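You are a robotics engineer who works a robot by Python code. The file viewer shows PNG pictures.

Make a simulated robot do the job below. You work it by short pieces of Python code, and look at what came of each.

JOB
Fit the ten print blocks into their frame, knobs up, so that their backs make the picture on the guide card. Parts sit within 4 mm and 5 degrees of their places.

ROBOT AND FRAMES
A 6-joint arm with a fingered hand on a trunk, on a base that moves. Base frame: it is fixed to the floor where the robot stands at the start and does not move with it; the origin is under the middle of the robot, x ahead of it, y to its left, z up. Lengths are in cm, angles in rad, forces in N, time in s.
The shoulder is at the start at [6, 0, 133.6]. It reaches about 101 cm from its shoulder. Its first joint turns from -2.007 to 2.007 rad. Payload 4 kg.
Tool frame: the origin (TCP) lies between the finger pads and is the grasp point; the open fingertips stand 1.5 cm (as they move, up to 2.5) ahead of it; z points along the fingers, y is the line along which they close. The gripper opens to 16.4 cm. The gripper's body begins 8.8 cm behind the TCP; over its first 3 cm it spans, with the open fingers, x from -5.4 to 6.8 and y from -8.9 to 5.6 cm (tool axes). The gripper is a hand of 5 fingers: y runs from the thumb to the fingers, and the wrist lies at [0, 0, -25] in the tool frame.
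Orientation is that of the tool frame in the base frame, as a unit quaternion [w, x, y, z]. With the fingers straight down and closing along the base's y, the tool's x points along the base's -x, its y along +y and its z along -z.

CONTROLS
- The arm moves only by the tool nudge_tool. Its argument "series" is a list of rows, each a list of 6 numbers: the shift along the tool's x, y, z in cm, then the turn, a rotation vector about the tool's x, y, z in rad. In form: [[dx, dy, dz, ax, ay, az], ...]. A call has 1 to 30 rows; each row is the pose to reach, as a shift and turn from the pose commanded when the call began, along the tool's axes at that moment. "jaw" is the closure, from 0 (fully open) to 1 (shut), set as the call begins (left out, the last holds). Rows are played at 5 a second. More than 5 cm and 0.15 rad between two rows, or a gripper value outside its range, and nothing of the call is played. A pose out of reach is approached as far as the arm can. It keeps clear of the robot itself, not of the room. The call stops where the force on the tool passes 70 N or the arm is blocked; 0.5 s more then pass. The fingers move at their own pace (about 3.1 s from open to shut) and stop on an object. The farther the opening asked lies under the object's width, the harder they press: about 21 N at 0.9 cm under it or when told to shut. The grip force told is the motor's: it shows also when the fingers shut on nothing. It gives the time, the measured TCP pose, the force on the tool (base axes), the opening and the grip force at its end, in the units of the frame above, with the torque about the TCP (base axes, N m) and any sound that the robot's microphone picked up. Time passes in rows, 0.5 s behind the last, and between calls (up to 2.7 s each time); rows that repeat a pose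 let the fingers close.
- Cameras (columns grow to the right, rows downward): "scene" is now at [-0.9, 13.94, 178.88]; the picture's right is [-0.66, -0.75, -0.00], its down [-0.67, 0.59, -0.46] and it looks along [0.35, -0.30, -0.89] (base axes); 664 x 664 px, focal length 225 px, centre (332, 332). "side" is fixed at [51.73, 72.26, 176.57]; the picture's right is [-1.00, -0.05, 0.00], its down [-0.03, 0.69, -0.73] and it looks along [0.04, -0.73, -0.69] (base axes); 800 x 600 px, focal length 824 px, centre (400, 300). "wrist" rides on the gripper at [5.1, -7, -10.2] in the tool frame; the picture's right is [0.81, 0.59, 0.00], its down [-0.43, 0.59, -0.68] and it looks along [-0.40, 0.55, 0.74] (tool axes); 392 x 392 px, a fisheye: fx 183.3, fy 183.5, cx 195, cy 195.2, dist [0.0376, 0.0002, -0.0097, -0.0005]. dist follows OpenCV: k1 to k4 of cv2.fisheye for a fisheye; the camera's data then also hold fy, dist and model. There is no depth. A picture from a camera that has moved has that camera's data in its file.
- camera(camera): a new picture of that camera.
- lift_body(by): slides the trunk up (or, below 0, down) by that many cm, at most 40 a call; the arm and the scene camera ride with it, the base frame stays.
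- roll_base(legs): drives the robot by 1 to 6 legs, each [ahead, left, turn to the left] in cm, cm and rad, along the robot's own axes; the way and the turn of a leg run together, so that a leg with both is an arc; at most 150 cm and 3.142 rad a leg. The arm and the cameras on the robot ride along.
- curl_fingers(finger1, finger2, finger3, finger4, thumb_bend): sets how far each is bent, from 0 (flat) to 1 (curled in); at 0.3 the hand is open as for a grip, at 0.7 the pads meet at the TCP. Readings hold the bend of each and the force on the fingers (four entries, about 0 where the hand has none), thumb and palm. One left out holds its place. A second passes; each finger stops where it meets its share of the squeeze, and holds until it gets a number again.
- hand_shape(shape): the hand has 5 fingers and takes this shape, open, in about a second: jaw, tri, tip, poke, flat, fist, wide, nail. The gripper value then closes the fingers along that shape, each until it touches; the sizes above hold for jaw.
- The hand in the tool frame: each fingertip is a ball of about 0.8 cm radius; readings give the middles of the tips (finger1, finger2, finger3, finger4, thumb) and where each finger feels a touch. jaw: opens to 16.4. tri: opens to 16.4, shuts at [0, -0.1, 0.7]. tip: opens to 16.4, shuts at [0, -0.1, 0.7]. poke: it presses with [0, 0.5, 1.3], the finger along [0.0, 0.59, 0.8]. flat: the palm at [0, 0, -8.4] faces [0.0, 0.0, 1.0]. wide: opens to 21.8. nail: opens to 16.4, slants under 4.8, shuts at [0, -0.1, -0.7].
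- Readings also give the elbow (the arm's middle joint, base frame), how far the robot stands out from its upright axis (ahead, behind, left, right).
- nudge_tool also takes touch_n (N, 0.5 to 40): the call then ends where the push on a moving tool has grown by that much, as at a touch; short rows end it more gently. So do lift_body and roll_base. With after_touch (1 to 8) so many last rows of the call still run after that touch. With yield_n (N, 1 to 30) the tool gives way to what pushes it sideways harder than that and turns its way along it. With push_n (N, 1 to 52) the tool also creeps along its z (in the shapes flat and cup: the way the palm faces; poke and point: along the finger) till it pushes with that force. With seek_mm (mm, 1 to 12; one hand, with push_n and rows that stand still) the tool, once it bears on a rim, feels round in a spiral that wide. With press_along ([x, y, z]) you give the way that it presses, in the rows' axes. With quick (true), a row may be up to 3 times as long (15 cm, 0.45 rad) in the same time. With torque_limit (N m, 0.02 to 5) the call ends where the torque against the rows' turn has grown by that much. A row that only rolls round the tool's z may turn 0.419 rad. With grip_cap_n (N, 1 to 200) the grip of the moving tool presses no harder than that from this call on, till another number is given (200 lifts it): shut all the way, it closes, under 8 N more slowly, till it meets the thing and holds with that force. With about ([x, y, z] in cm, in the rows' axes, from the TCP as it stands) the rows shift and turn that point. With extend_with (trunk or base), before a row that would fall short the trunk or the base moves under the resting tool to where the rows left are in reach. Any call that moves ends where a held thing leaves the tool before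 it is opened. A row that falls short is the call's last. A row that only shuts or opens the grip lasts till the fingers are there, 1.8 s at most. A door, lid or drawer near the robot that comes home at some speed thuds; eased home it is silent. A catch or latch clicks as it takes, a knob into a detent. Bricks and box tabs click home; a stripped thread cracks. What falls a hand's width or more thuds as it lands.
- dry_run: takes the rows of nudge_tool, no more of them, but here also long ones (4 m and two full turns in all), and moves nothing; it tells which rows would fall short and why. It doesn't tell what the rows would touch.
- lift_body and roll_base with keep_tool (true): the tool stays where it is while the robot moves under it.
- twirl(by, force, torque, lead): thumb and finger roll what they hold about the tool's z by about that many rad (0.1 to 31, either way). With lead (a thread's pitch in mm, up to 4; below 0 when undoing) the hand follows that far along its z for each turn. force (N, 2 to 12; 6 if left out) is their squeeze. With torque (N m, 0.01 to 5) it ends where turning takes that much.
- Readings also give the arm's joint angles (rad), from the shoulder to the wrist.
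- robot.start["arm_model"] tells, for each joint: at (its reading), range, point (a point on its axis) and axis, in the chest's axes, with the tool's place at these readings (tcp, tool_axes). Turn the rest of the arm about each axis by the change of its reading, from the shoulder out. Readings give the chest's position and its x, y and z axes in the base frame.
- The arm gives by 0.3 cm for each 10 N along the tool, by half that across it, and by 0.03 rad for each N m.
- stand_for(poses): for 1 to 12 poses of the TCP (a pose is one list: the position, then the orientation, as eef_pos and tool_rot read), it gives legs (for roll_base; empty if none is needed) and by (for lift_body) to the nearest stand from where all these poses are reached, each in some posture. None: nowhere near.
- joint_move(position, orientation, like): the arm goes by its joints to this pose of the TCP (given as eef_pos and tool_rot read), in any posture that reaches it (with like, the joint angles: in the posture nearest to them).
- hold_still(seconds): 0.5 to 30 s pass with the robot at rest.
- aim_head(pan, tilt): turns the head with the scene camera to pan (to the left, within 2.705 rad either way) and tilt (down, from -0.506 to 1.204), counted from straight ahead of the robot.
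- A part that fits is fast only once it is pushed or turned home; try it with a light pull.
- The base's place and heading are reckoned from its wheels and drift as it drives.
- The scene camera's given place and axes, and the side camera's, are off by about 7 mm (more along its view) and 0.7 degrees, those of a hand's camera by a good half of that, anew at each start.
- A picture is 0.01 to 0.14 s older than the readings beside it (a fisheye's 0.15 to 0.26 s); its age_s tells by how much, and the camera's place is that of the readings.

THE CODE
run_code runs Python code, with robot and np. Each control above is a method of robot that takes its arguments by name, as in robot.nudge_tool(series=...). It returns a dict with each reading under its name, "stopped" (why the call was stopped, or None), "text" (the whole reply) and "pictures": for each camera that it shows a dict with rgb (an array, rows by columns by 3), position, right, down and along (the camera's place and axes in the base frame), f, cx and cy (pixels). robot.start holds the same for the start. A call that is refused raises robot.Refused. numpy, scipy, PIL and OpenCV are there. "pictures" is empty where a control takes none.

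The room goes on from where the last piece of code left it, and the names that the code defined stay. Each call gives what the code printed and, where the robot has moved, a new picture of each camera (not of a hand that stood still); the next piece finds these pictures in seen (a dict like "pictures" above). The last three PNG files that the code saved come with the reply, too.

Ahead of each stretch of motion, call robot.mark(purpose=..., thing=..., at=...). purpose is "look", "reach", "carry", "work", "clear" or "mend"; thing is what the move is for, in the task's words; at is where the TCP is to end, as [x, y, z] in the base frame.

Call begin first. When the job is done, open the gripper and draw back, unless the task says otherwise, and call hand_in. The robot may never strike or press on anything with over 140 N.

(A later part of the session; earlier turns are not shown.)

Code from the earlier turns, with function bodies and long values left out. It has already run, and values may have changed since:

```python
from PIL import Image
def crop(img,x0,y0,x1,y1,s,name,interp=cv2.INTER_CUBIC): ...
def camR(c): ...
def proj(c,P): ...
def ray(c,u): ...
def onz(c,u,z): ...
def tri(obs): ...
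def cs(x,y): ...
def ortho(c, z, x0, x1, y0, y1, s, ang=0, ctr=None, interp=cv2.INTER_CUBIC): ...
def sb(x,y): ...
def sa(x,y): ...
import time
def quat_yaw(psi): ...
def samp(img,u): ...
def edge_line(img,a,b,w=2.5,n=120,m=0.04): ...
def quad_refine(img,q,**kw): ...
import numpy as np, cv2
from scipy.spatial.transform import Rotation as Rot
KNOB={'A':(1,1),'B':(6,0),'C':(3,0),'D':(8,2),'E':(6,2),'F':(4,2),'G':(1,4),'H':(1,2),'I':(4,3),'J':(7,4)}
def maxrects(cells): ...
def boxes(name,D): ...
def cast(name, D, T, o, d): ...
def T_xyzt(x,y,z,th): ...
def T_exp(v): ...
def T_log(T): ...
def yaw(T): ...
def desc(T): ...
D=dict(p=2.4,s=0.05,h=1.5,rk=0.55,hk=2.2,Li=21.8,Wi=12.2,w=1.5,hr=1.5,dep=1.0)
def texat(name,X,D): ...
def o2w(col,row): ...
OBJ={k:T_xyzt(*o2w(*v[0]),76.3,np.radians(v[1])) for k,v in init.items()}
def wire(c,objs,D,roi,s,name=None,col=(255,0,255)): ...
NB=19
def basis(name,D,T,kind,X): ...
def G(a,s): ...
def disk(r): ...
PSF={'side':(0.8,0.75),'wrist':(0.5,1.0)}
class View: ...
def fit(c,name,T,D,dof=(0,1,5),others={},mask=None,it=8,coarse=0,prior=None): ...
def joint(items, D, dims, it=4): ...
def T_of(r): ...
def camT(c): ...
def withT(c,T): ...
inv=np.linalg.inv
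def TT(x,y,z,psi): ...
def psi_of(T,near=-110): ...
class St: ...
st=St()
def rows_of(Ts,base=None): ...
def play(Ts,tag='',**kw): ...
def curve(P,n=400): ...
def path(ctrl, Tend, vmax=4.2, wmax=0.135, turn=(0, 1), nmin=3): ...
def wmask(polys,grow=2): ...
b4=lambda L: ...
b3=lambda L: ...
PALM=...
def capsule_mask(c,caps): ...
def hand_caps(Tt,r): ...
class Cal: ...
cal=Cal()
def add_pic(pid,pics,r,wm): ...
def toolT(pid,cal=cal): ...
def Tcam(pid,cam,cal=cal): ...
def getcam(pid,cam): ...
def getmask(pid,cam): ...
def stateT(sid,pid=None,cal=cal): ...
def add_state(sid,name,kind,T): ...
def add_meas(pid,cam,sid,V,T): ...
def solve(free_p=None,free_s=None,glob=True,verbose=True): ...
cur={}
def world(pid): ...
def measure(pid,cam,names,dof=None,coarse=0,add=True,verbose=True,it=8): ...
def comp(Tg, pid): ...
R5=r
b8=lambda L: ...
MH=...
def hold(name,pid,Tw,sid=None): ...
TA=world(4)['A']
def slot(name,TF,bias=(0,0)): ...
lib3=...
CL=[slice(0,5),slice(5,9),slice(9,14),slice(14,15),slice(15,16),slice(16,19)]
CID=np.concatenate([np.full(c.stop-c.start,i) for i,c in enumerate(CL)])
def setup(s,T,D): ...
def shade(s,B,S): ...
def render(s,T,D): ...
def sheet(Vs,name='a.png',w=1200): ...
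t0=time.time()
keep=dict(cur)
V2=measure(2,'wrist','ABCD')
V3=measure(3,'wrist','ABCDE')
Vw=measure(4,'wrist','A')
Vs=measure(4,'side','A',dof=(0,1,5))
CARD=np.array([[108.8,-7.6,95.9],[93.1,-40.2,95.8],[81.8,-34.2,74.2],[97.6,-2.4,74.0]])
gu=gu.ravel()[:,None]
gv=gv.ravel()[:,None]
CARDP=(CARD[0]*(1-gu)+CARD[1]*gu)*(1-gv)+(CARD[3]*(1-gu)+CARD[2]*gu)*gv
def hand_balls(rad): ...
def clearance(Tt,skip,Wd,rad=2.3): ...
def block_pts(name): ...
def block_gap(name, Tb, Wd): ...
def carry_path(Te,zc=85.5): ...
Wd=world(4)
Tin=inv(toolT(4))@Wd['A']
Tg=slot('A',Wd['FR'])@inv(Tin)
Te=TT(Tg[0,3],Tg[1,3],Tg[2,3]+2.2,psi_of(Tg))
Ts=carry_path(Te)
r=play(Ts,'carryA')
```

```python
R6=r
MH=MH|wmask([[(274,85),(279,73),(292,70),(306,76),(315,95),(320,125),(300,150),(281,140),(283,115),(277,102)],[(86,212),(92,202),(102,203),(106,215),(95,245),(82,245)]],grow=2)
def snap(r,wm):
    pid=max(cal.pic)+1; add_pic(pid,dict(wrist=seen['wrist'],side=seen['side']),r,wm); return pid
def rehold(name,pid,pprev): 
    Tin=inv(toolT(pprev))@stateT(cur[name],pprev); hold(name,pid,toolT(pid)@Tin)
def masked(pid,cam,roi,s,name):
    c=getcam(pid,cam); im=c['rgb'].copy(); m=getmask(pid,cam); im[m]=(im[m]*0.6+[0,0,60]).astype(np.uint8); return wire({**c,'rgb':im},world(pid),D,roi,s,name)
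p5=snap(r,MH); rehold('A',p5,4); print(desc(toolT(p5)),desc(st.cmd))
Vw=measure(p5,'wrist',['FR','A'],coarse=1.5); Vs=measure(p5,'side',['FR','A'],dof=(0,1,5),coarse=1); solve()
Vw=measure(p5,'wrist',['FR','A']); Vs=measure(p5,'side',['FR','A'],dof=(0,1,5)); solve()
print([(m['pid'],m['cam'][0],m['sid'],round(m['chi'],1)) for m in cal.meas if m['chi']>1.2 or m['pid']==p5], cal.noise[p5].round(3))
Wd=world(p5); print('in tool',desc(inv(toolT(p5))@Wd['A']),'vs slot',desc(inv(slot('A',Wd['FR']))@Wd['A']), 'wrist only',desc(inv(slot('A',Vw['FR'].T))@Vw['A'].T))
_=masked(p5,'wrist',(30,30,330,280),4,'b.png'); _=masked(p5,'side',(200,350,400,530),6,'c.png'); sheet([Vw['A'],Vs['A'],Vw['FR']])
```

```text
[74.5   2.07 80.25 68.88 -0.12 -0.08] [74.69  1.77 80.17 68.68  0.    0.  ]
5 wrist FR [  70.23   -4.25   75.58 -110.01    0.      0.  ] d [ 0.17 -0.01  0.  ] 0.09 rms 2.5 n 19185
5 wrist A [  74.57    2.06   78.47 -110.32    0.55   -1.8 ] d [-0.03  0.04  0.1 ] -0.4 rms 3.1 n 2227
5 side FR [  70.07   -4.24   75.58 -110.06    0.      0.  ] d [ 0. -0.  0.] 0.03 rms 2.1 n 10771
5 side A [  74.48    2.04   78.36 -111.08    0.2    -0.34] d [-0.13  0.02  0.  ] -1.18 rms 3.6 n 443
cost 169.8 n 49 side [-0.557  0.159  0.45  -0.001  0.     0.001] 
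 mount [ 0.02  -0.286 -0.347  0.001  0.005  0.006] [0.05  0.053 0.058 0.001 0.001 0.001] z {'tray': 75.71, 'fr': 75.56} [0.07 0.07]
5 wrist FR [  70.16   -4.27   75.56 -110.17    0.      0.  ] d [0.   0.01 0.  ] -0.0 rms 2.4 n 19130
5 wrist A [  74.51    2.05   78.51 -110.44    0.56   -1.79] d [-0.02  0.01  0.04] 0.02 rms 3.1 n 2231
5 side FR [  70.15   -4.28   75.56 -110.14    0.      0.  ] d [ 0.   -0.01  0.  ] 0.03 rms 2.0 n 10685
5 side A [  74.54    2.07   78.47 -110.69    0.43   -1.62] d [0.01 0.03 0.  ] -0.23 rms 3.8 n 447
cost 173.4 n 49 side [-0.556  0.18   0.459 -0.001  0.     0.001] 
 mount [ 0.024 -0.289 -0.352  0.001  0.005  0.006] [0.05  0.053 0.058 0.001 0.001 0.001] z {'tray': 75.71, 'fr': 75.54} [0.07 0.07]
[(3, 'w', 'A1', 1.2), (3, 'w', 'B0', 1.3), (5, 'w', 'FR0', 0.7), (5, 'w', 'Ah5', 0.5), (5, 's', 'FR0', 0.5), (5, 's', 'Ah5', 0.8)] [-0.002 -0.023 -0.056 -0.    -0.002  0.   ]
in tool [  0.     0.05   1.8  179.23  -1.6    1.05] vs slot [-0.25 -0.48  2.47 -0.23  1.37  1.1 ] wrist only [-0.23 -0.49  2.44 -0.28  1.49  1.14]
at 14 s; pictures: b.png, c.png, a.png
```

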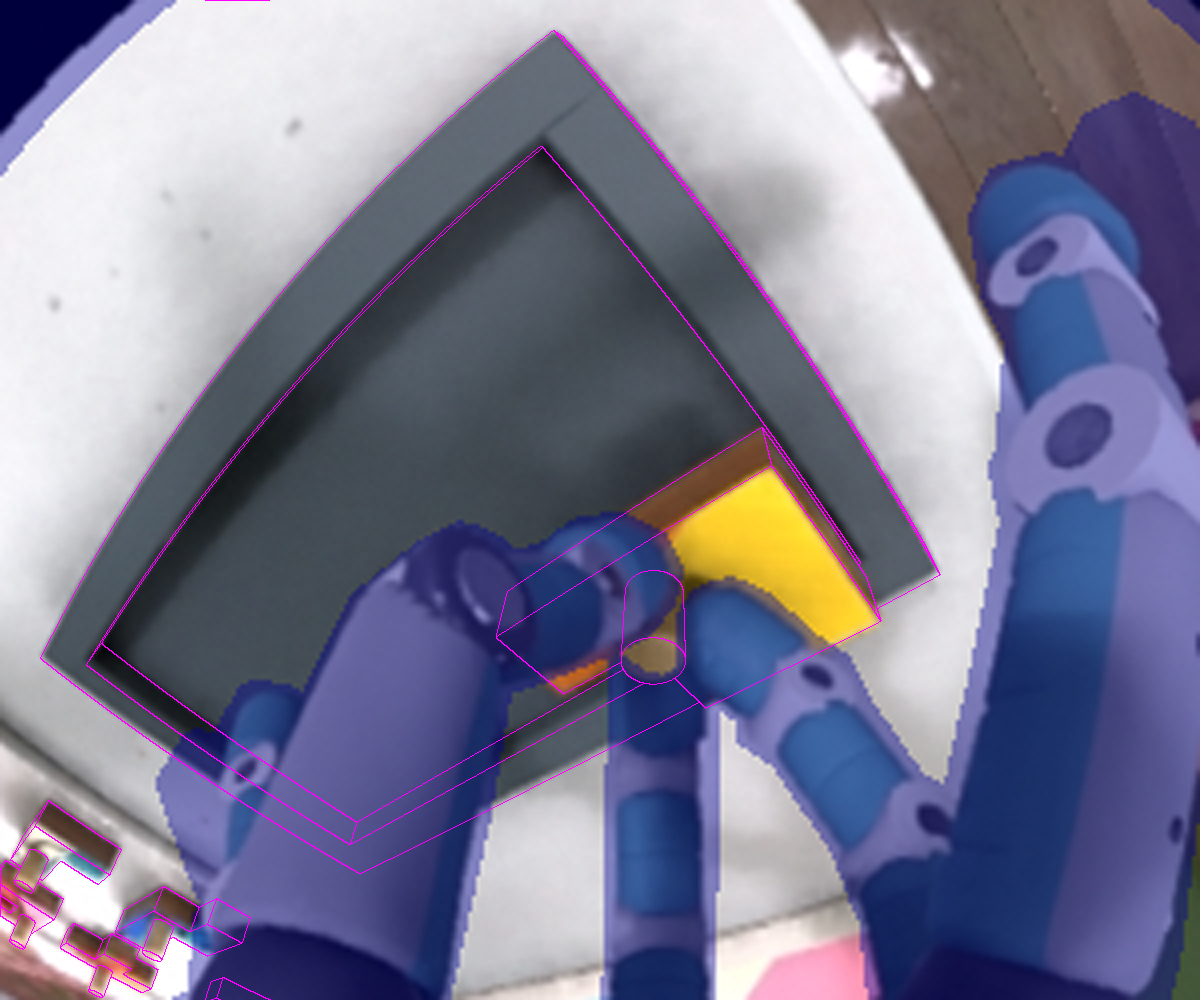

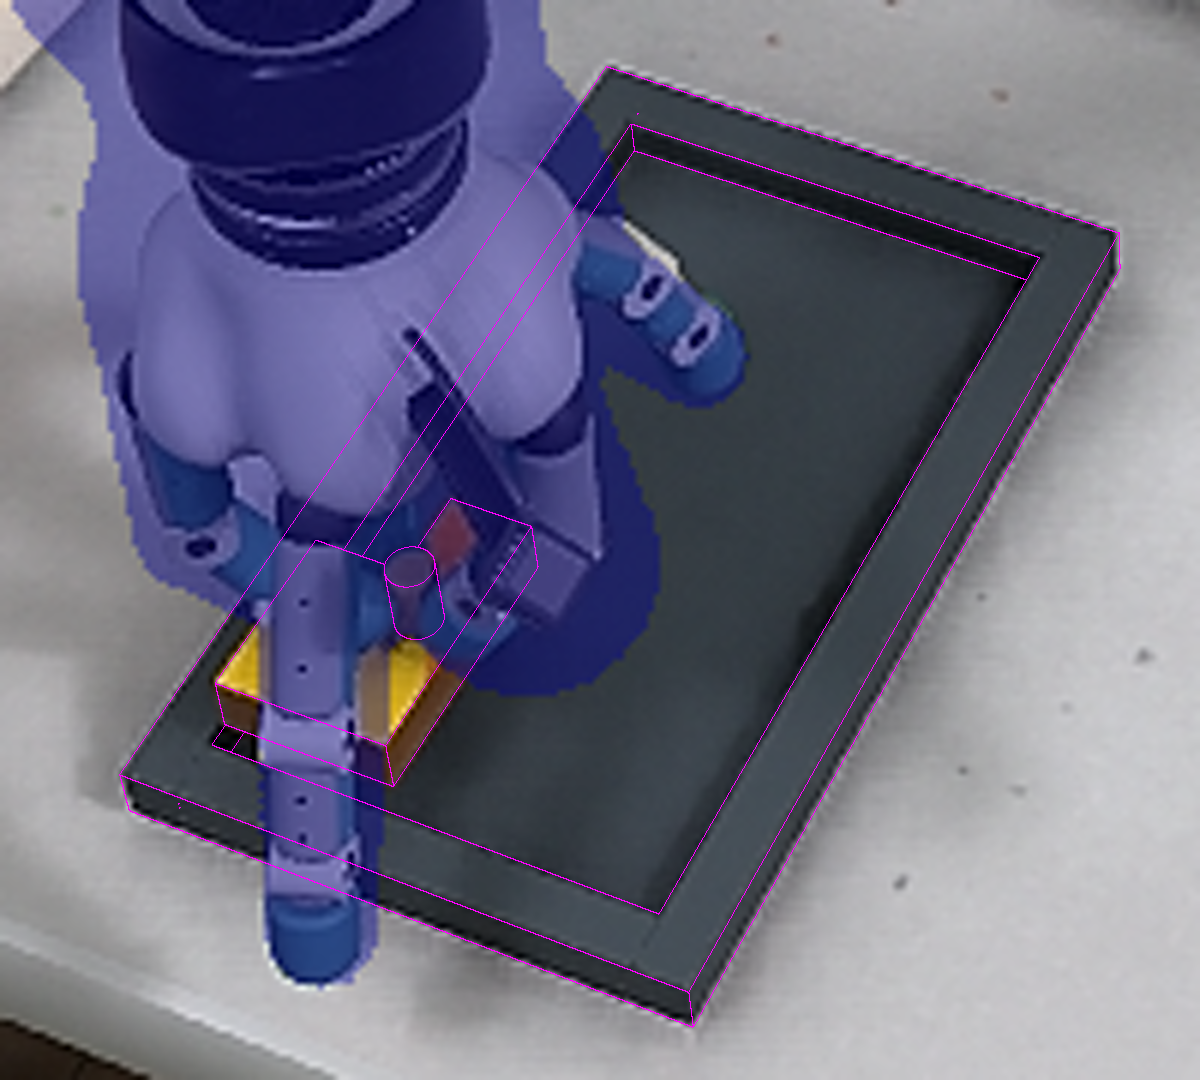

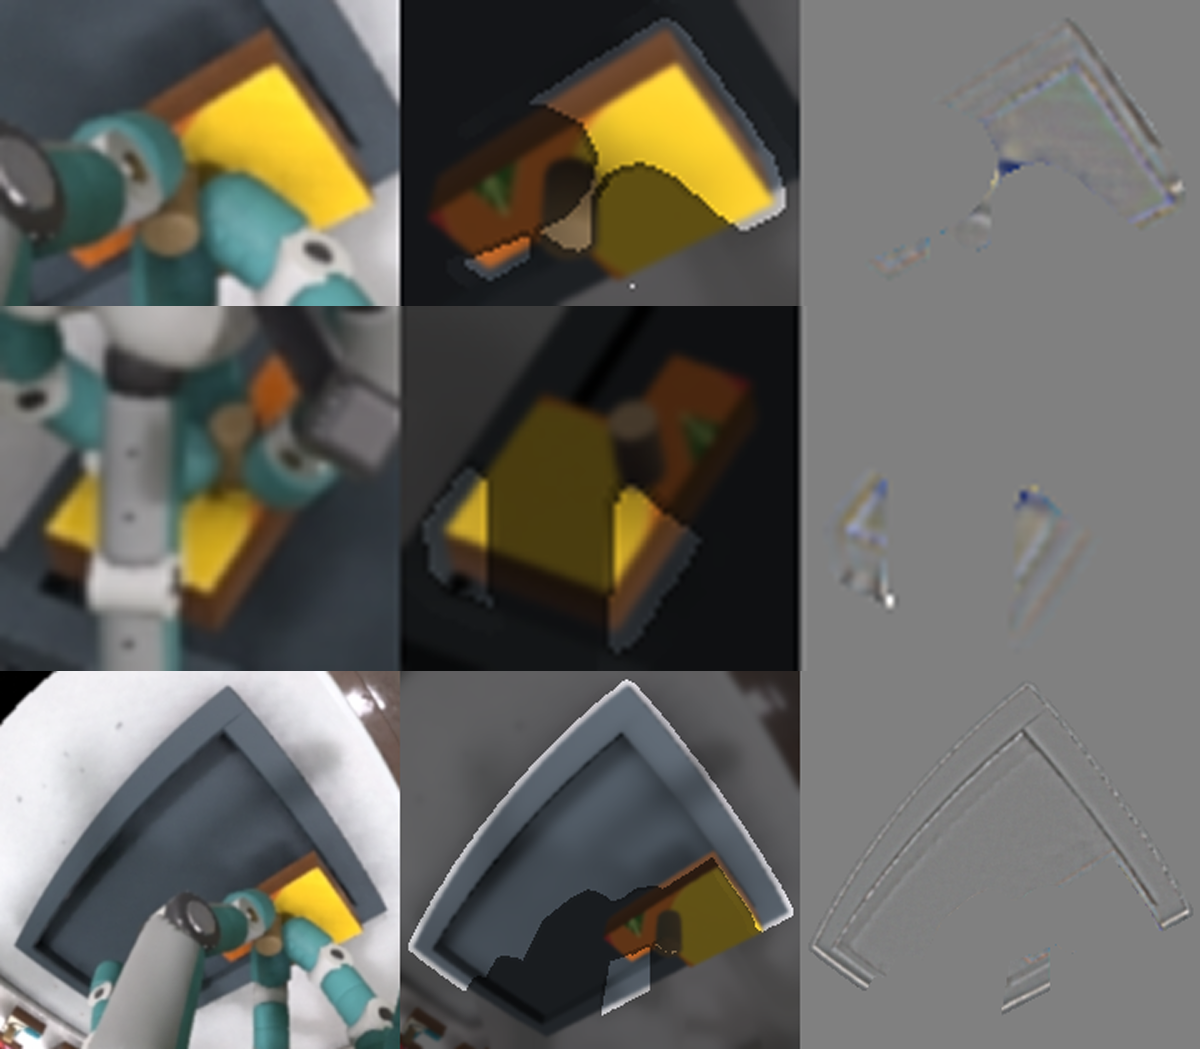

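```python
items=[[Vw['FR'],Vw['FR'].T,(0,1,5)]]
_=joint(items,D,['Li','Wi','w'],5)
c=getcam(p5,'wrist'); TF=world(p5)['FR']
def prof(c,TF,axis,sgn,span,z=0,off=np.arange(-.6,2.3,.1)):
    e=(D['Li'] if axis==0 else D['Wi'])/2; ss=np.linspace(*span,40)
    P=np.zeros((40,len(off),3)); P[...,axis]=sgn*(e+off)[None]; P[...,1-axis]=ss[:,None]; P[...,2]=z
    return samp(c['rgb'],proj(c,P@TF[:3,:3].T+TF[:3,3])).mean((0,2))
off=np.arange(-.3,.31,.05)
print(off.round(2))
print('left in ',prof(c,TF,0,-1,(-5,-1),off=off).round()); print('left out',prof(c,TF,0,-1,(-5,3),off=off+1.6).round())
print('near in ',prof(c,TF,1,-1,(-9,3),off=off).round()); print('near out',prof(c,TF,1,-1,(-9,3),off=off+1.6).round())
Vc=measure(2,'wrist','ABD',add=False,verbose=False) if False else None
items=[[V,V.T,(0,1,5)] for V in [V2['A'],V2['B'],V2['D'],V3['B'],V3['C']]]
_=joint(items,D,['s','h','rk','hk'],4)
crop(c['rgb'],130,30,280,200,7,'a.png');
```

```text
{'Li': (21.673, 0.004), 'Wi': (12.134, 0.004), 'w': (1.494, 0.002)} 1.933719
[-0.3  -0.25 -0.2  -0.15 -0.1  -0.05 -0.    0.05  0.1   0.15  0.2   0.25  0.3 ]
left in  [69. 68. 66. 65. 64. 63. 60. 56. 56. 64. 76. 87. 93.]
left out [ 96.  97.  97.  97.  95.  93.  98. 119. 149. 169. 177. 178. 177.]
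near in  [40. 39. 39. 40. 42. 45. 49. 53. 59. 69. 80. 88. 92.]
near out [ 94.  94.  93.  92.  99. 118. 146. 170. 183. 186. 187. 189. 191.]
{'s': (0.071, 0.001), 'h': (1.592, 0.01), 'rk': (0.617, 0.002), 'hk': (2.012, 0.011)} 2.9733167
at 14 s; pictures: a.png
```

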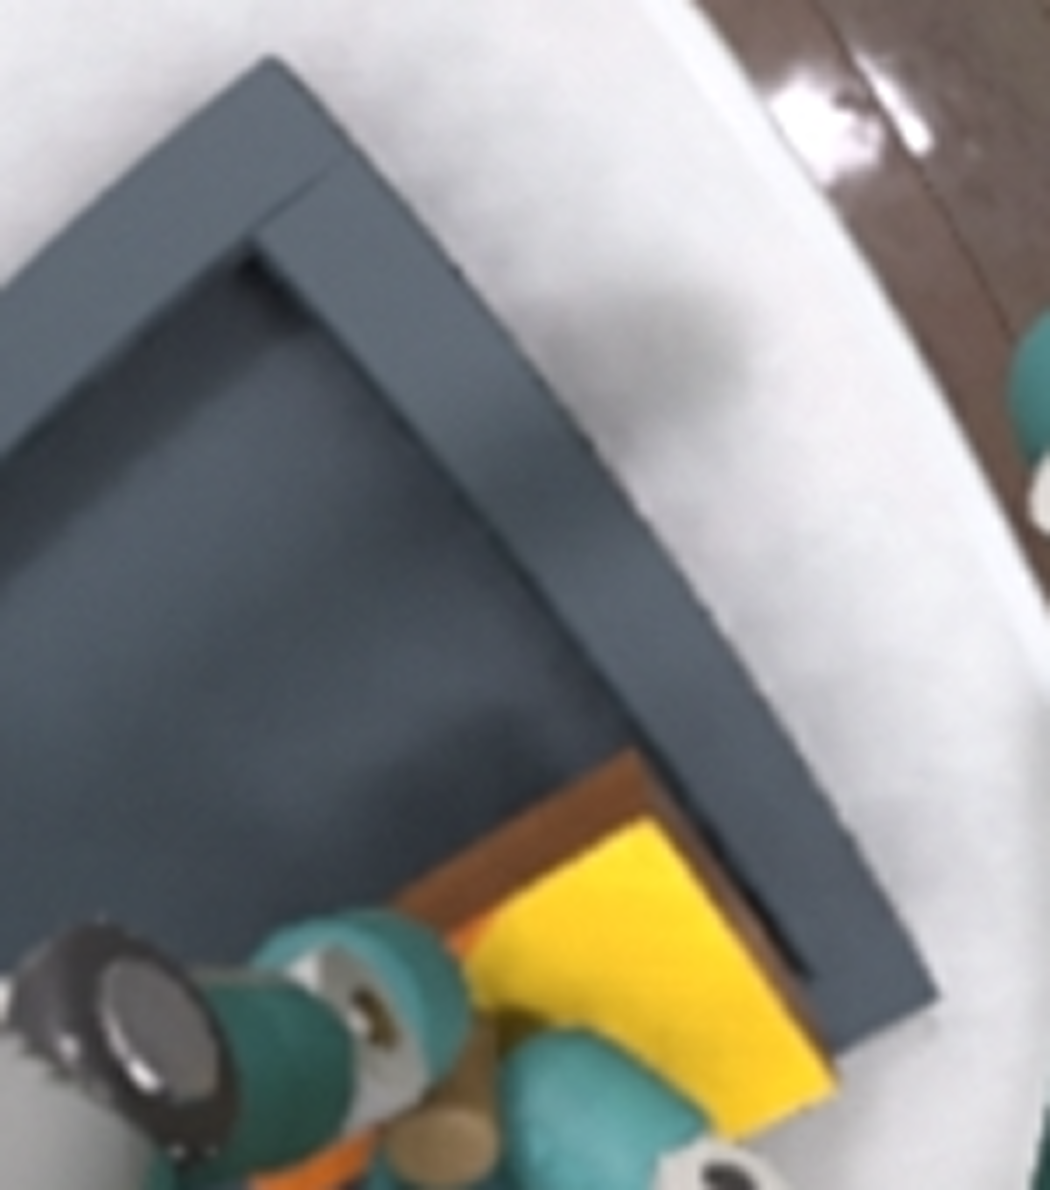

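```python
c=getcam(2,'side'); TF=world(p5)['FR']
off=np.arange(-.4,.41,.05); print(off.round(2))
for nm,ax,sg,sp in [('left',0,-1,(-4,4)),('right',0,1,(-4,4)),('near',1,-1,(-8,8)),('far',1,1,(-8,8))]:
    print(nm,'in ',prof(c,TF,ax,sg,sp,off=off).round()); print(nm,'out',prof(c,TF,ax,sg,sp,off=off+1.6).round())
    print(nm,'bot',prof(c,TF,ax,sg,sp,off=off+1.6,z=-1.5).round())
c=getcam(p5,'wrist')
print('W right in ',prof(c,TF,0,1,(-5,-1),off=off).round()); print('W right out',prof(c,TF,0,1,(-6,-1),off=off+1.6).round())
print('W right floor',prof(c,TF,0,1,(-5,-1),off=off,z=-1.1).round())
print('W far in ',prof(c,TF,1,1,(-4.7,-3.5),off=off).round()); print('W far out',prof(c,TF,1,1,(-6,-3.5),off=off+1.6).round())
```

```text
[-0.4  -0.35 -0.3  -0.25 -0.2  -0.15 -0.1  -0.05 -0.    0.05  0.1   0.15  0.2   0.25  0.3   0.35  0.4 ]
left in  [70. 70. 70. 70. 70. 69. 67. 65. 62. 63. 67. 74. 80. 83. 82. 81. 79.]
left out [79. 79. 80. 83. 86. 85. 78. 67. 55. 48. 47. 50. 52. 51. 50. 49. 51.]
left bot [ 51.  54.  54.  48.  36.  28.  37.  67. 109. 144. 160. 158. 150. 144. 143. 146. 148.]
right in  [35. 34. 32. 32. 34. 39. 47. 55. 62. 69. 73. 76. 77. 77. 76. 75. 73.]
right out [ 75.  73.  68.  60.  54.  54.  65.  86. 115. 144. 166. 177. 178. 173. 166. 160. 158.]
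right bot [70. 75. 77. 78. 77. 76. 75. 74. 73. 73. 73. 73. 73. 73. 73. 74. 74.]
near in  [55. 54. 53. 53. 52. 50. 48. 47. 49. 57. 67. 78. 83. 84. 82. 80. 79.]
near out [79. 79. 79. 80. 81. 81. 79. 75. 71. 68. 68. 70. 70. 66. 57. 50. 55.]
near bot [ 70.  71.  69.  62.  53.  50.  62.  89. 119. 140. 145. 140. 134. 132. 132. 133. 135.]
far in  [45. 45. 45. 44. 45. 47. 53. 60. 66. 70. 72. 74. 77. 78. 78. 77. 76.]
far out [ 76.  76.  75.  71.  65.  63.  70.  88. 111. 129. 136. 134. 127. 123. 123. 125. 128.]
far bot [76. 76. 76. 76. 76. 76. 76. 76. 76. 76. 76. 76. 76. 76. 76. 76. 77.]
W right in  [46. 49. 52. 55. 58. 61. 63. 65. 67. 68. 70. 71. 72. 73. 74. 74. 75.]
W right out [ 92. 101. 111. 122. 133. 144. 154. 162. 170. 175. 180. 182. 184. 185. 186. 186. 186.]
W right floor [61. 59. 57. 55. 52. 49. 45. 41. 37. 34. 31. 29. 27. 26. 26. 26. 26.]
W far in  [84. 83. 82. 81. 81. 80. 79. 77. 75. 72. 68. 65. 62. 59. 57. 56. 56.]
W far out [ 80.  80.  80.  80.  80.  79.  78.  77.  77.  77.  78.  80.  84.  89.  94. 100. 105.]
at 14 s; pictures: none, as the robot has not moved
```

```python
def interpT(A,B,f):
    T=np.eye(4); T[:3,3]=A[:3,3]*(1-f)+B[:3,3]*f
    T[:3,:3]=A[:3,:3]@Rot.from_rotvec(Rot.from_matrix(A[:3,:3].T@B[:3,:3]).as_rotvec()*f).as_matrix(); return T
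def lower_rows(Te,entry,under=0.2):
    # Te: command for the seated block; entry: height over the seat at which it first can touch something
    h0=st.cmd[2,3]-Te[2,3]; hs=[h0-(h0-entry-.25)*f for f in (.3,.7,1.0)]; fs=[.7,1,1]
    h=hs[-1]
    while h>-under+1e-6:
        h=max(h-(.3 if h>entry-.25 else .4 if h>.55 else .15),-under); hs.append(h); fs.append(1)
    Ts=[]
    for h,f in zip(hs,fs):
        T=interpT(st.cmd,Te,f); T[2,3]=Te[2,3]+h; Ts.append(T)
    return Ts
Wd=world(p5); Tin=inv(toolT(p5))@Wd['A']; Tg=slot('A',Wd['FR'])@inv(Tin); Te=comp(Tg,p5)
Ts=lower_rows(Te,1.1); print(desc(Te),[round(T[2,3]-Te[2,3],2) for T in Ts])
robot.mark(purpose='carry',thing='print block with the yellow sun',at=[float(v) for v in Te[:3,3].round(1)])
r=play(Ts,'lowerA',touch_n=2.5); print(r['text'])
```

```text
[75.04  1.42 77.7  68.87  0.56 -1.67] [np.float64(2.13), np.float64(1.69), np.float64(1.35), np.float64(1.05), np.float64(0.75), np.float64(0.35), np.float64(0.2), np.float64(0.05), np.float64(-0.1), np.float64(-0.2)]
lowerA t 16.1 stop stopped in row 6: the force on the tool changed by as much as was asked; the commanded pose now lies on the row's line, as far along as the tool got pos [74.91, 1.72, 78.81] err [0. 0. 0.] [0. 0. 0.] F [-0.1, -1.1, -0.6] w 0.79 gf 11.6
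t: 16.1
eef_pos: [74.91, 1.72, 78.81]
tool_rot: [0.014, 0.825, 0.566, -0.004]
force: [-0.1, -1.1, -0.6]
ft_torque: [-0.02, -0.03, -0.02]
grip_width: 0.79
finger_force: 11.6
shape: tri
bend: [0.27, 0.69, 0.68, 0.27, 0.68]
finger forces: [0.0, 5.6, 9.1, 0.0, 11.6, 0.0]
fingertips: [[8.89, -2.82, 0.55], [0.8, 0.89, 0.64], [-0.84, 0.95, 0.55], [-8.86, -2.89, 0.48], [-0.02, -1.25, 0.73]]
touch: [-, [0.24, 0.47, 0.62], [-0.46, 0.53, 0.71], -, [-0.11, -0.7, 0.75]]
joint angles: [-0.255, 1.323, 0.0, 1.363, -0.061, 0.452, 0.675]
elbow: [54.04, -3.15, 138.38]
joints allow a turn about the tool's z of: [2.269, -3.665]
trunk travel left (down, up): [-86.4, 12.6]
robot x, y, heading: [14.27, -11.81, -0.001]
stands out: [66.7, 32.9, 30.8, 30.8]
chest position: [14.14, -11.67, 133.57]
chest axes: [[1.0, -0.0019, -0.0021], [0.0019, 1.0, -0.0014], [0.0021, 0.0014, 1.0]]
head pan, tilt: [-0.719, 1.093]
stopped in row 6: the force on the tool changed by as much as was asked; the commanded pose now lies on the row's line, as far along as the tool got
at 16 s; pictures: scene, wrist, side
```

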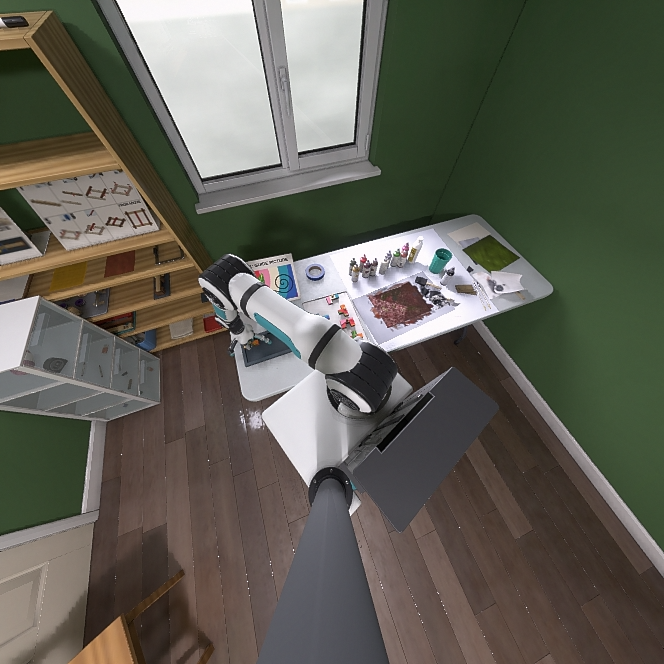

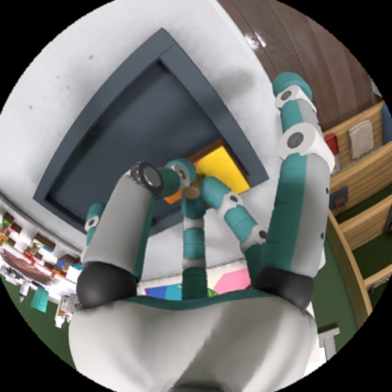

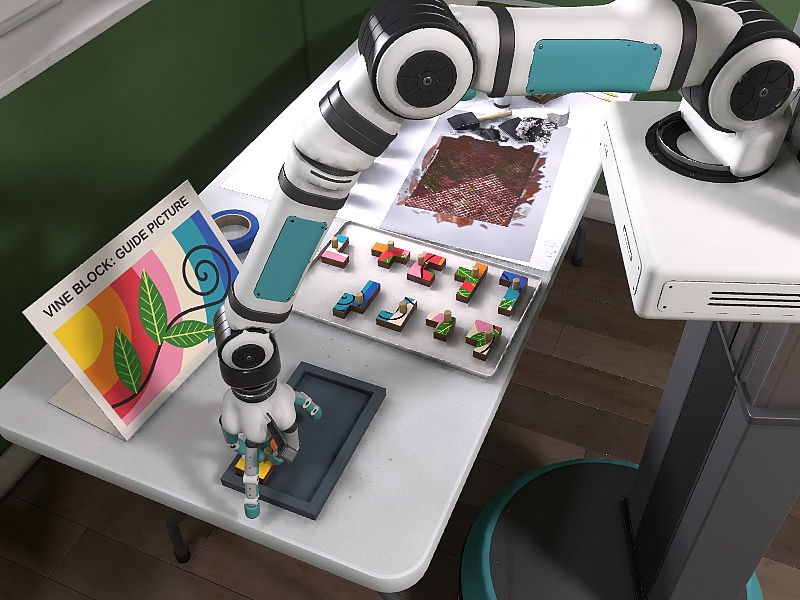

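```python
def report(pid,name):
    Wd=world(pid); print('chi',[(m['cam'][0],m['sid'],round(m['chi'],1)) for m in cal.meas if m['pid']==pid],'noise',cal.noise[pid].round(3))
    print('tool',desc(toolT(pid)),'cmd',desc(cal.pic[pid]['cmd']))
    print('in tool',desc(inv(toolT(pid))@Wd[name]),'vs slot',desc(inv(slot(name,Wd['FR']))@Wd[name]))
p6=snap(r,MH); rehold('A',p6,p5)
for i in range(2):
    Vw=measure(p6,'wrist',['FR','A'],coarse=1.5*(i==0)); Vs=measure(p6,'side',['FR','A'],dof=(0,1,5),coarse=1*(i==0)); solve()
report(p6,'A'); print('wrist only',desc(inv(slot('A',Vw['FR'].T))@Vw['A'].T))
_=wire(getcam(p6,'wrist'),world(p6),D,(140,100,290,230),8,'b.png'); _=wire(getcam(p6,'side'),world(p6),D,(210,420,310,520),10,'c.png'); crop(seen['wrist']['rgb'],140,100,290,230,8,'a.png');
```

```text
6 wrist FR [  70.15   -4.3    75.54 -110.18    0.      0.  ] d [ 0.01 -0.02  0.  ] -0.02 rms 2.2 n 22161
6 wrist A [  74.89    1.71   77.06 -110.97   -4.24    1.82] d [-0.07  0.02  0.1 ] -0.56 rms 3.1 n 2222
6 side FR [  70.15   -4.29   75.54 -110.14    0.      0.  ] d [ 0.   -0.01  0.  ] 0.01 rms 2.1 n 10614
6 side A [  74.97    1.49   76.96 -110.65    0.08   -0.16] d [ 0.  -0.2 -0. ] -0.25 rms 6.4 n 360
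cost 181.5 n 53 side [-0.543  0.161  0.457 -0.001  0.     0.001] 
 mount [ 0.02  -0.285 -0.351  0.002  0.005  0.006] [0.049 0.052 0.056 0.001 0.001 0.001] z {'tray': 75.71, 'fr': 75.55} [0.07 0.07]
6 wrist FR [  70.15   -4.29   75.55 -110.16    0.      0.  ] d [ 0. -0.  0.] -0.0 rms 2.1 n 22239
6 wrist A [  74.89    1.72   77.03 -110.89   -4.43    1.69] d [ 0.01 -0.   -0.01] 0.06 rms 3.1 n 2224
6 side FR [  70.15   -4.29   75.55 -110.15    0.      0.  ] d [ 0.   -0.01  0.  ] 0.01 rms 2.0 n 10627
6 side A [  74.88    1.71   77.04 -110.71   -4.13    1.76] d [-0.   -0.01  0.  ] 0.26 rms 4.3 n 368
cost 177.1 n 53 side [-0.554  0.153  0.454 -0.001  0.     0.001] 
 mount [ 0.019 -0.288 -0.352  0.002  0.005  0.006] [0.049 0.052 0.055 0.001 0.001 0.001] z {'tray': 75.71, 'fr': 75.55} [0.07 0.07]
chi [('w', 'FR0', 0.2), ('w', 'Ah6', 0.1), ('s', 'FR0', 0.5), ('s', 'Ah6', 0.3)] noise [ 0.005 -0.011  0.033  0.     0.001 -0.   ]
tool [74.9   1.77 78.72 68.82  0.32 -1.67] cmd [74.91  1.72 78.81 68.89  0.53 -1.58]
in tool [ -0.01  -0.02   1.71 179.71  -1.47  -3.97] vs slot [-0.07 -0.02  0.96 -0.71 -0.04 -4.87]
wrist only [-0.07 -0.02  0.98 -0.73 -0.06 -4.74]
at 16 s; pictures: b.png, c.png, a.png
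```

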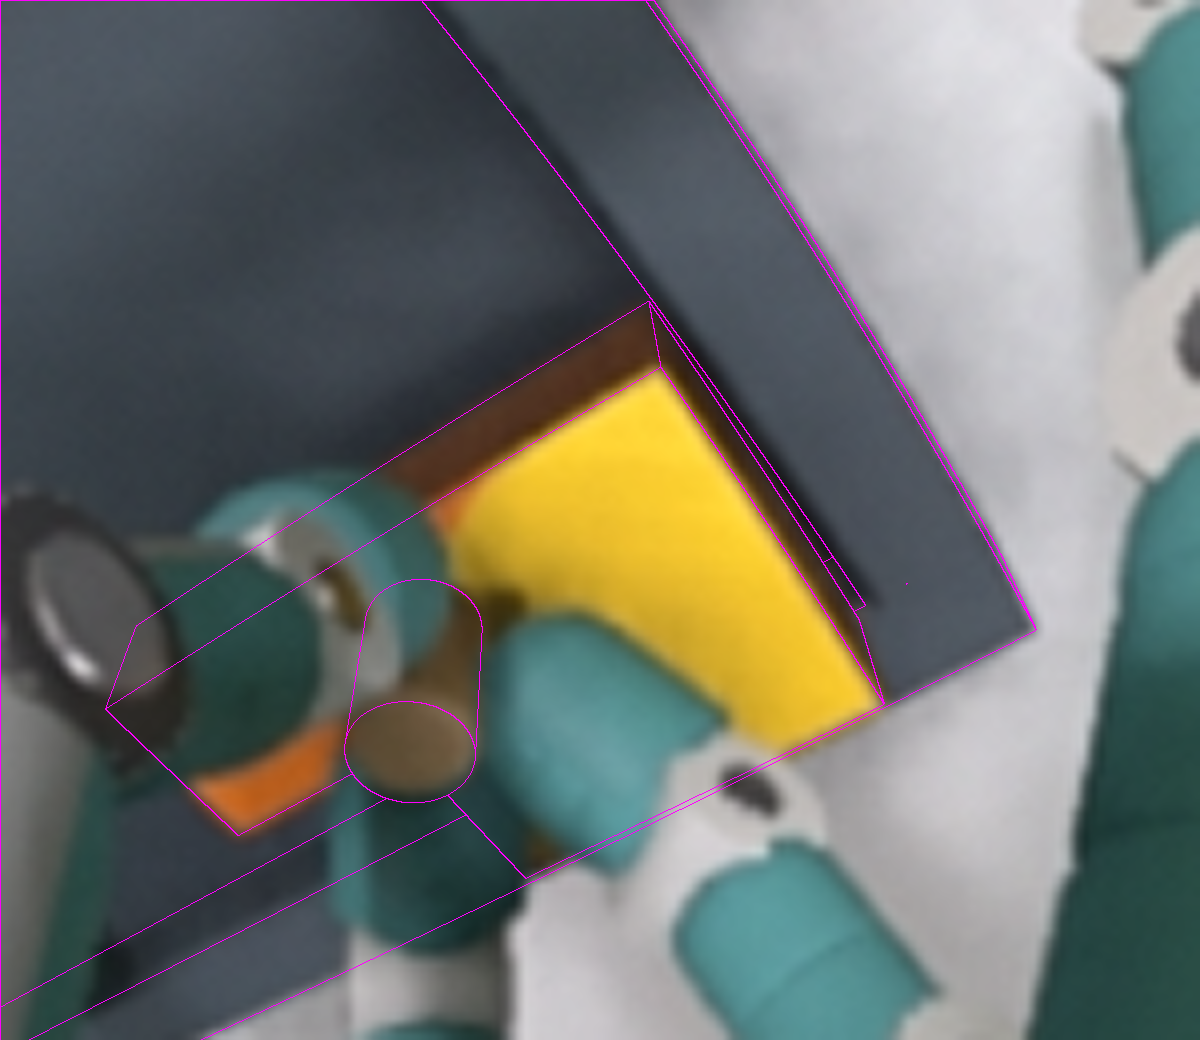

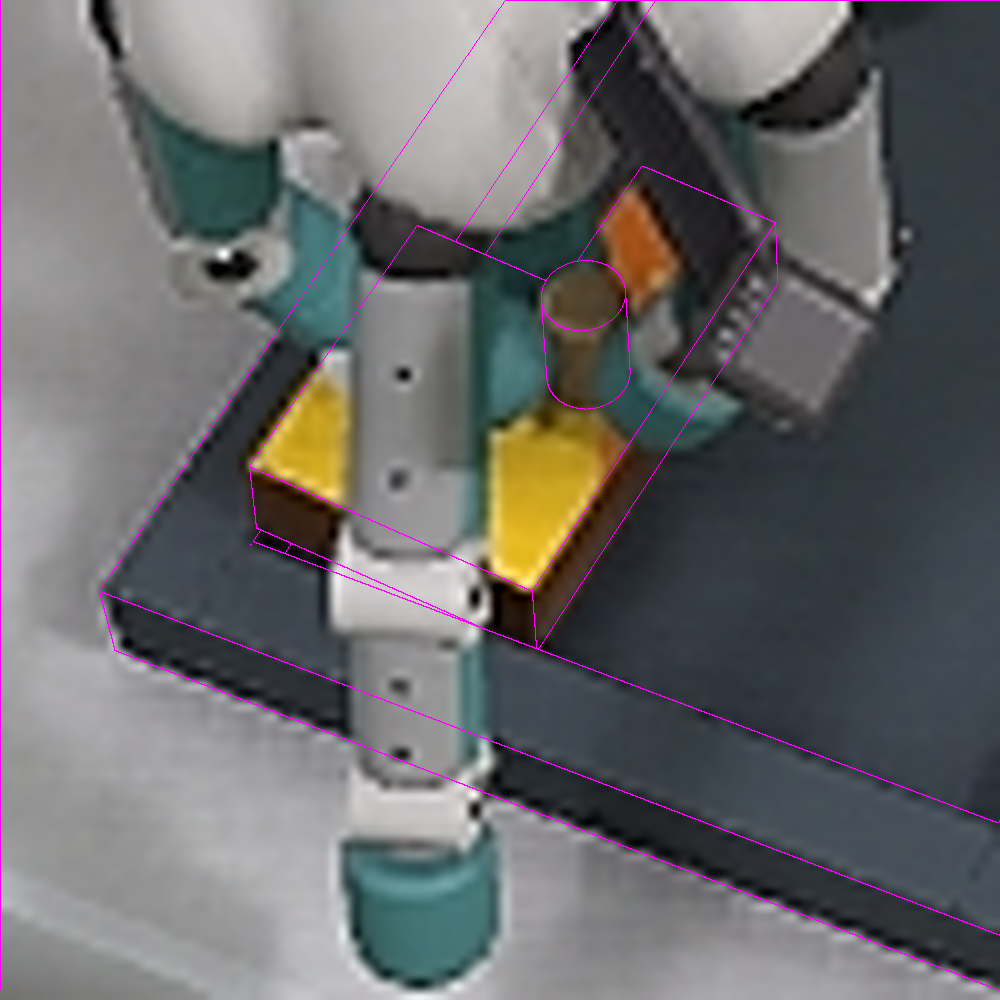

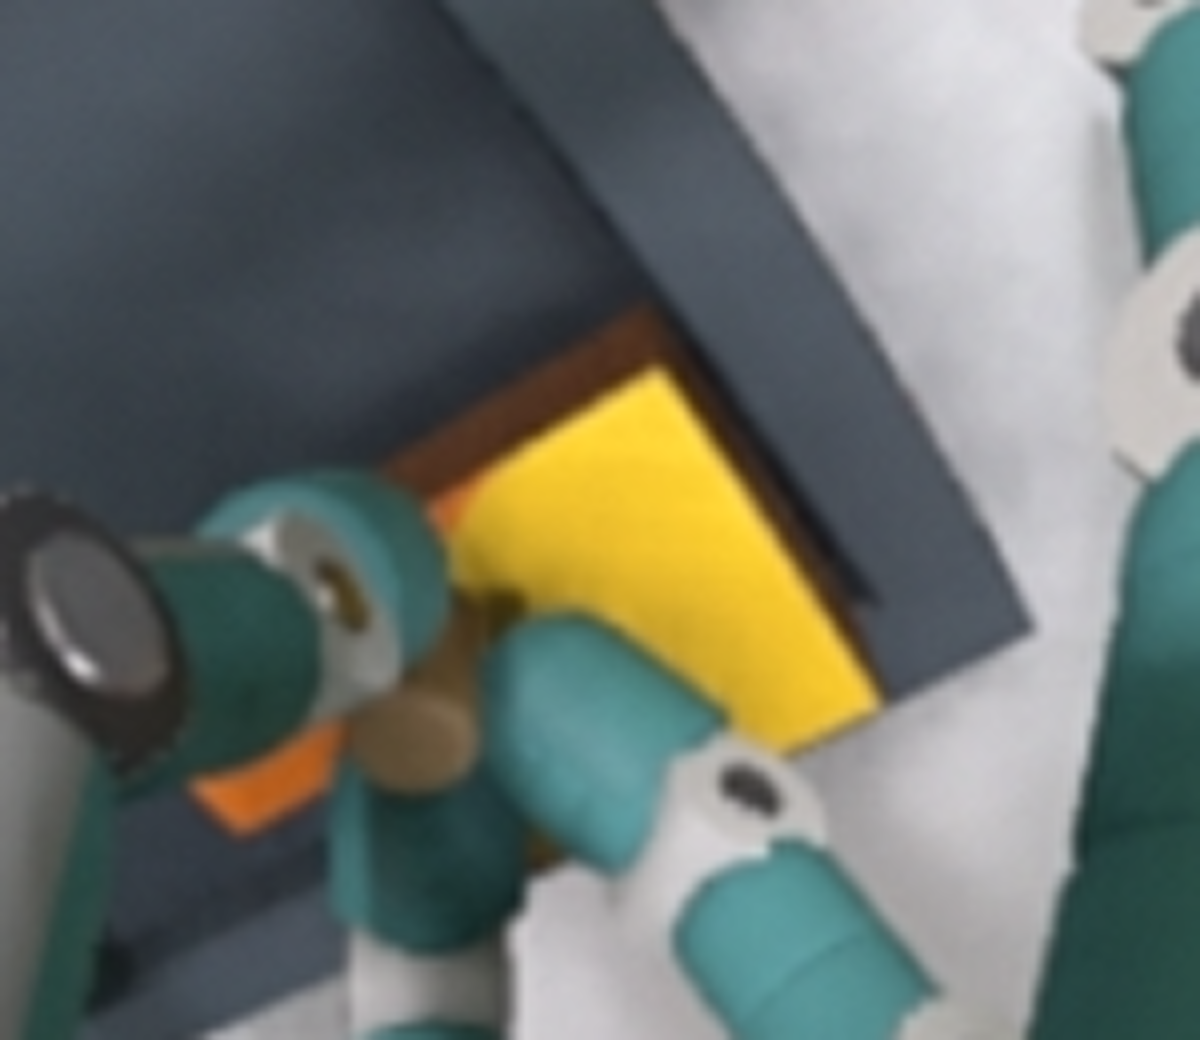

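```python
c=getcam(p6,'wrist'); TF=world(p6)['FR']
for u in [(165,219),(175,210),(158,226)]: print((inv(TF)@np.r_[onz(c,np.array(u),TF[2,3]),1]).round(2))
def ortho_fr(c,TF,x0,x1,y0,y1,z=0,s=60,gain=2.2):
    X,Y=np.meshgrid(np.arange(x0,x1,1/s),np.arange(y1,y0,-1/s))
    u=proj(c,np.stack([X,Y,np.full_like(X,z)],-1)@TF[:3,:3].T+TF[:3,3]).astype(np.float32)
    im=np.clip(cv2.remap(c['rgb'],u[...,0],u[...,1],cv2.INTER_CUBIC)*float(gain),0,255).astype(np.uint8)
    for a,b in [(D['Li']/2,D['Wi']/2),(D['Li']/2+1.6,D['Wi']/2+1.6)]:
        for t in np.arange(-1,1.001,.02):
            for p in [(a*t,b),(a*t,-b),(a,b*t),(-a,b*t)]: cv2.circle(im,(int(round((p[0]-x0)*s)),int(round((y1-p[1])*s))),1,(255,0,0),-1)
    return im
Image.fromarray(ortho_fr(c,TF,-13.5,13.5,-8.5,8.5,s=50)).save('a.png')
Image.fromarray(ortho_fr(getcam(2,'side'),TF,-13.5,13.5,-8.5,8.5,s=50)).save('b.png')
off=np.arange(-.5,.51,.05); print(off.round(2))
print('far in ',prof(c,TF,1,1,(-4.6,-3.4),off=off).round()); print('far out',prof(c,TF,1,1,(-5.4,-3.8),off=off+1.6).round()); print('far out2',prof(c,TF,1,1,(-12.2,-11.2),off=off+1.6).round())
print('left in ',prof(c,TF,0,-1,(-5,-1),off=off).round()); print('left out',prof(c,TF,0,-1,(-5,3),off=off+1.6).round())
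print('near in ',prof(c,TF,1,-1,(-9,3),off=off).round()); print('near out',prof(c,TF,1,-1,(-9,3),off=off+1.6).round())
print((inv(TF)@np.r_[c['position'],1]).round(2))
```

```text
[-0.31  6.18  0.    1.  ]
[-2.31  5.69  0.    1.  ]
[1.36 6.67 0.   1.  ]
[-0.5  -0.45 -0.4  -0.35 -0.3  -0.25 -0.2  -0.15 -0.1  -0.05 -0.    0.05  0.1   0.15  0.2   0.25  0.3   0.35  0.4   0.45  0.5 ]
far in  [62. 62. 61. 61. 60. 60. 59. 58. 56. 55. 55. 54. 54. 54. 54. 54. 54. 54. 54. 54. 54.]
far out [ 46.  46.  45.  44.  44.  44.  45.  47.  50.  56.  62.  70.  77.  82.  87.  92.  97. 103. 110. 117. 126.]
far out2 [ 89.  89.  89.  89.  88.  87.  86.  86.  91. 102. 118. 136. 153. 166. 174. 179. 182. 184. 185. 187. 189.]
left in  [70. 68. 67. 66. 64. 63. 61. 59. 59. 57. 54. 51. 54. 66. 78. 86. 88. 89. 88. 89. 89.]
left out [ 89.  89.  89.  89.  89.  89.  90.  90.  89.  85.  85. 102. 134. 156. 162. 162. 162. 163. 165. 167. 169.]
near in  [40. 40. 39. 39. 38. 38. 37. 38. 40. 42. 44. 47. 53. 64. 76. 83. 85. 85. 85. 85. 85.]
near out [ 86.  86.  86.  86.  86.  86.  85.  84.  88. 106. 137. 163. 174. 176. 177. 178. 180. 181. 182. 184. 185.]
[-13.08  -5.    13.17   1.  ]
at 16 s; pictures: a.png, b.png
```

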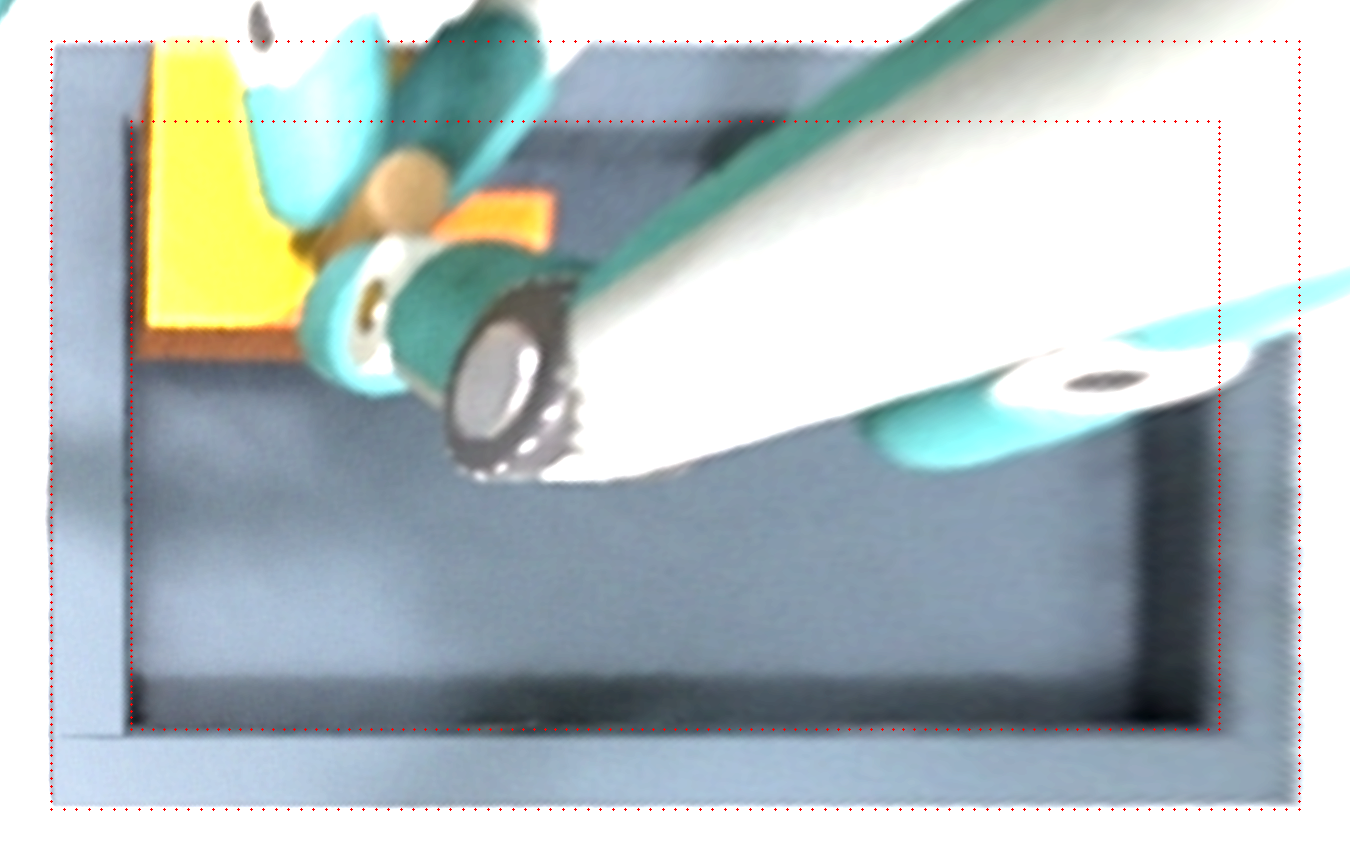

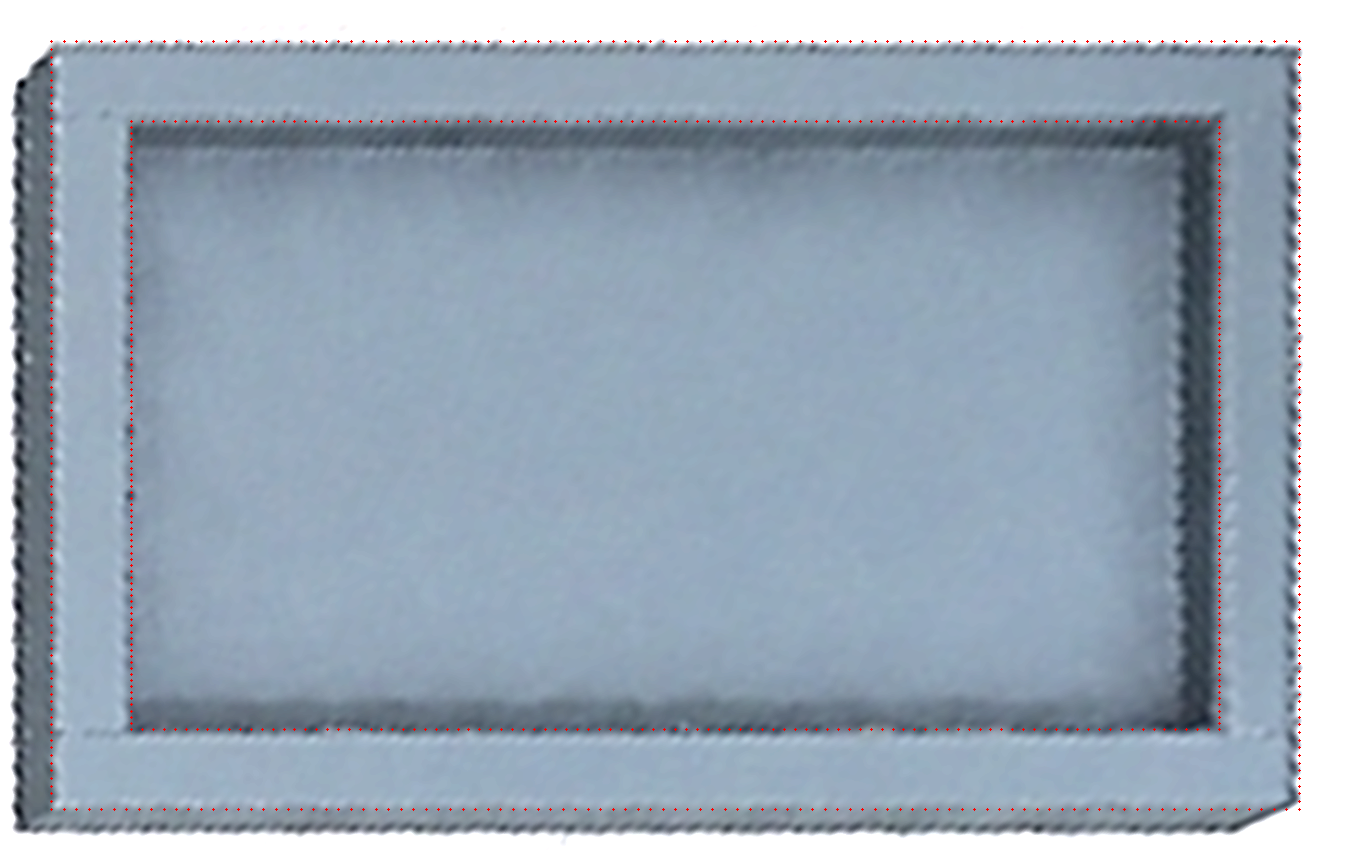

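```python
Wd=world(p6); Tin=inv(toolT(p6))@Wd['A']; Tg=slot('A',Wd['FR'],(0.1,-0.25))@inv(Tin); Te=comp(Tg,p6)
h0=st.cmd[2,3]-Te[2,3]; Ts=[]
for h,f in [(h0+.05,.5),(h0,1),(h0-.15,1),(.5,1),(.3,1),(.15,1),(0,1),(-.15,1),(-.3,1)]:
    T=interpT(st.cmd,Te,f); T[2,3]=Te[2,3]+h; Ts.append(T)
print(desc(Te),h0)
robot.mark(purpose='mend',thing='print block with the yellow sun',at=[float(v) for v in Te[:3,3].round(1)])
r=play(Ts,'lowerA2',touch_n=3.5)
p7=snap(r,MH); rehold('A',p7,p6)
for i in range(2):
    Vw=measure(p7,'wrist',['FR','A'],coarse=1.5*(i==0),verbose=i); Vs=measure(p7,'side',['FR','A'],dof=(0,1,5),coarse=1*(i==0),verbose=i); solve([p7],[cur['A']],glob=False)
report(p7,'A'); print('wrist only',desc(inv(slot('A',Vw['FR'].T))@Vw['A'].T))
_=wire(getcam(p7,'wrist'),world(p7),D,(140,100,290,230),8,'b.png')
```

```text
[74.77  1.59 77.84 69.73 -4.03  0.08] 0.970693690172439
lowerA2 t 18.1 stop stopped in row 7: the force on the tool changed by as much as was asked; the commanded pose now lies on the row's line, as far along as the tool got pos [74.92, 1.56, 78.08] err [0. 0. 0.] [0. 0. 0.] F [0.0, 0.6, 2.3] w 0.75 gf 12.4
7 wrist FR [  70.15   -4.29   75.55 -110.14    0.      0.  ] d [-0.   -0.01  0.  ] 0.02 rms 2.1 n 22265
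7 wrist A [  74.89    1.71   77.02 -110.87   -4.62    1.78] d [-0.03  0.03  0.07] 0.0 rms 3.1 n 2224
7 side FR [  70.15   -4.29   75.55 -110.15    0.      0.  ] d [ 0.   -0.01  0.  ] 0.01 rms 2.0 n 10622
7 side A [  74.92    1.65   76.95 -110.42   -4.92    2.19] d [-0.   -0.03  0.  ] 0.49 rms 4.2 n 373
chi [('w', 'FR0', 0.2), ('w', 'Ah7', 0.1), ('s', 'FR0', 0.5), ('s', 'Ah7', 0.5)] noise [ 0.004 -0.013  0.039  0.     0.001  0.   ]
tool [74.9   1.77 78.72 68.8   0.33 -1.67] cmd [74.92  1.56 78.08 69.85 -4.13 -0.09]
in tool [ -0.01  -0.02   1.72 179.73  -1.4   -4.06] vs slot [-0.06 -0.02  0.95 -0.74 -0.13 -4.97]
wrist only [-0.07 -0.02  0.97 -0.73 -0.08 -4.95]
at 18 s; pictures: scene, wrist, side, b.png
```

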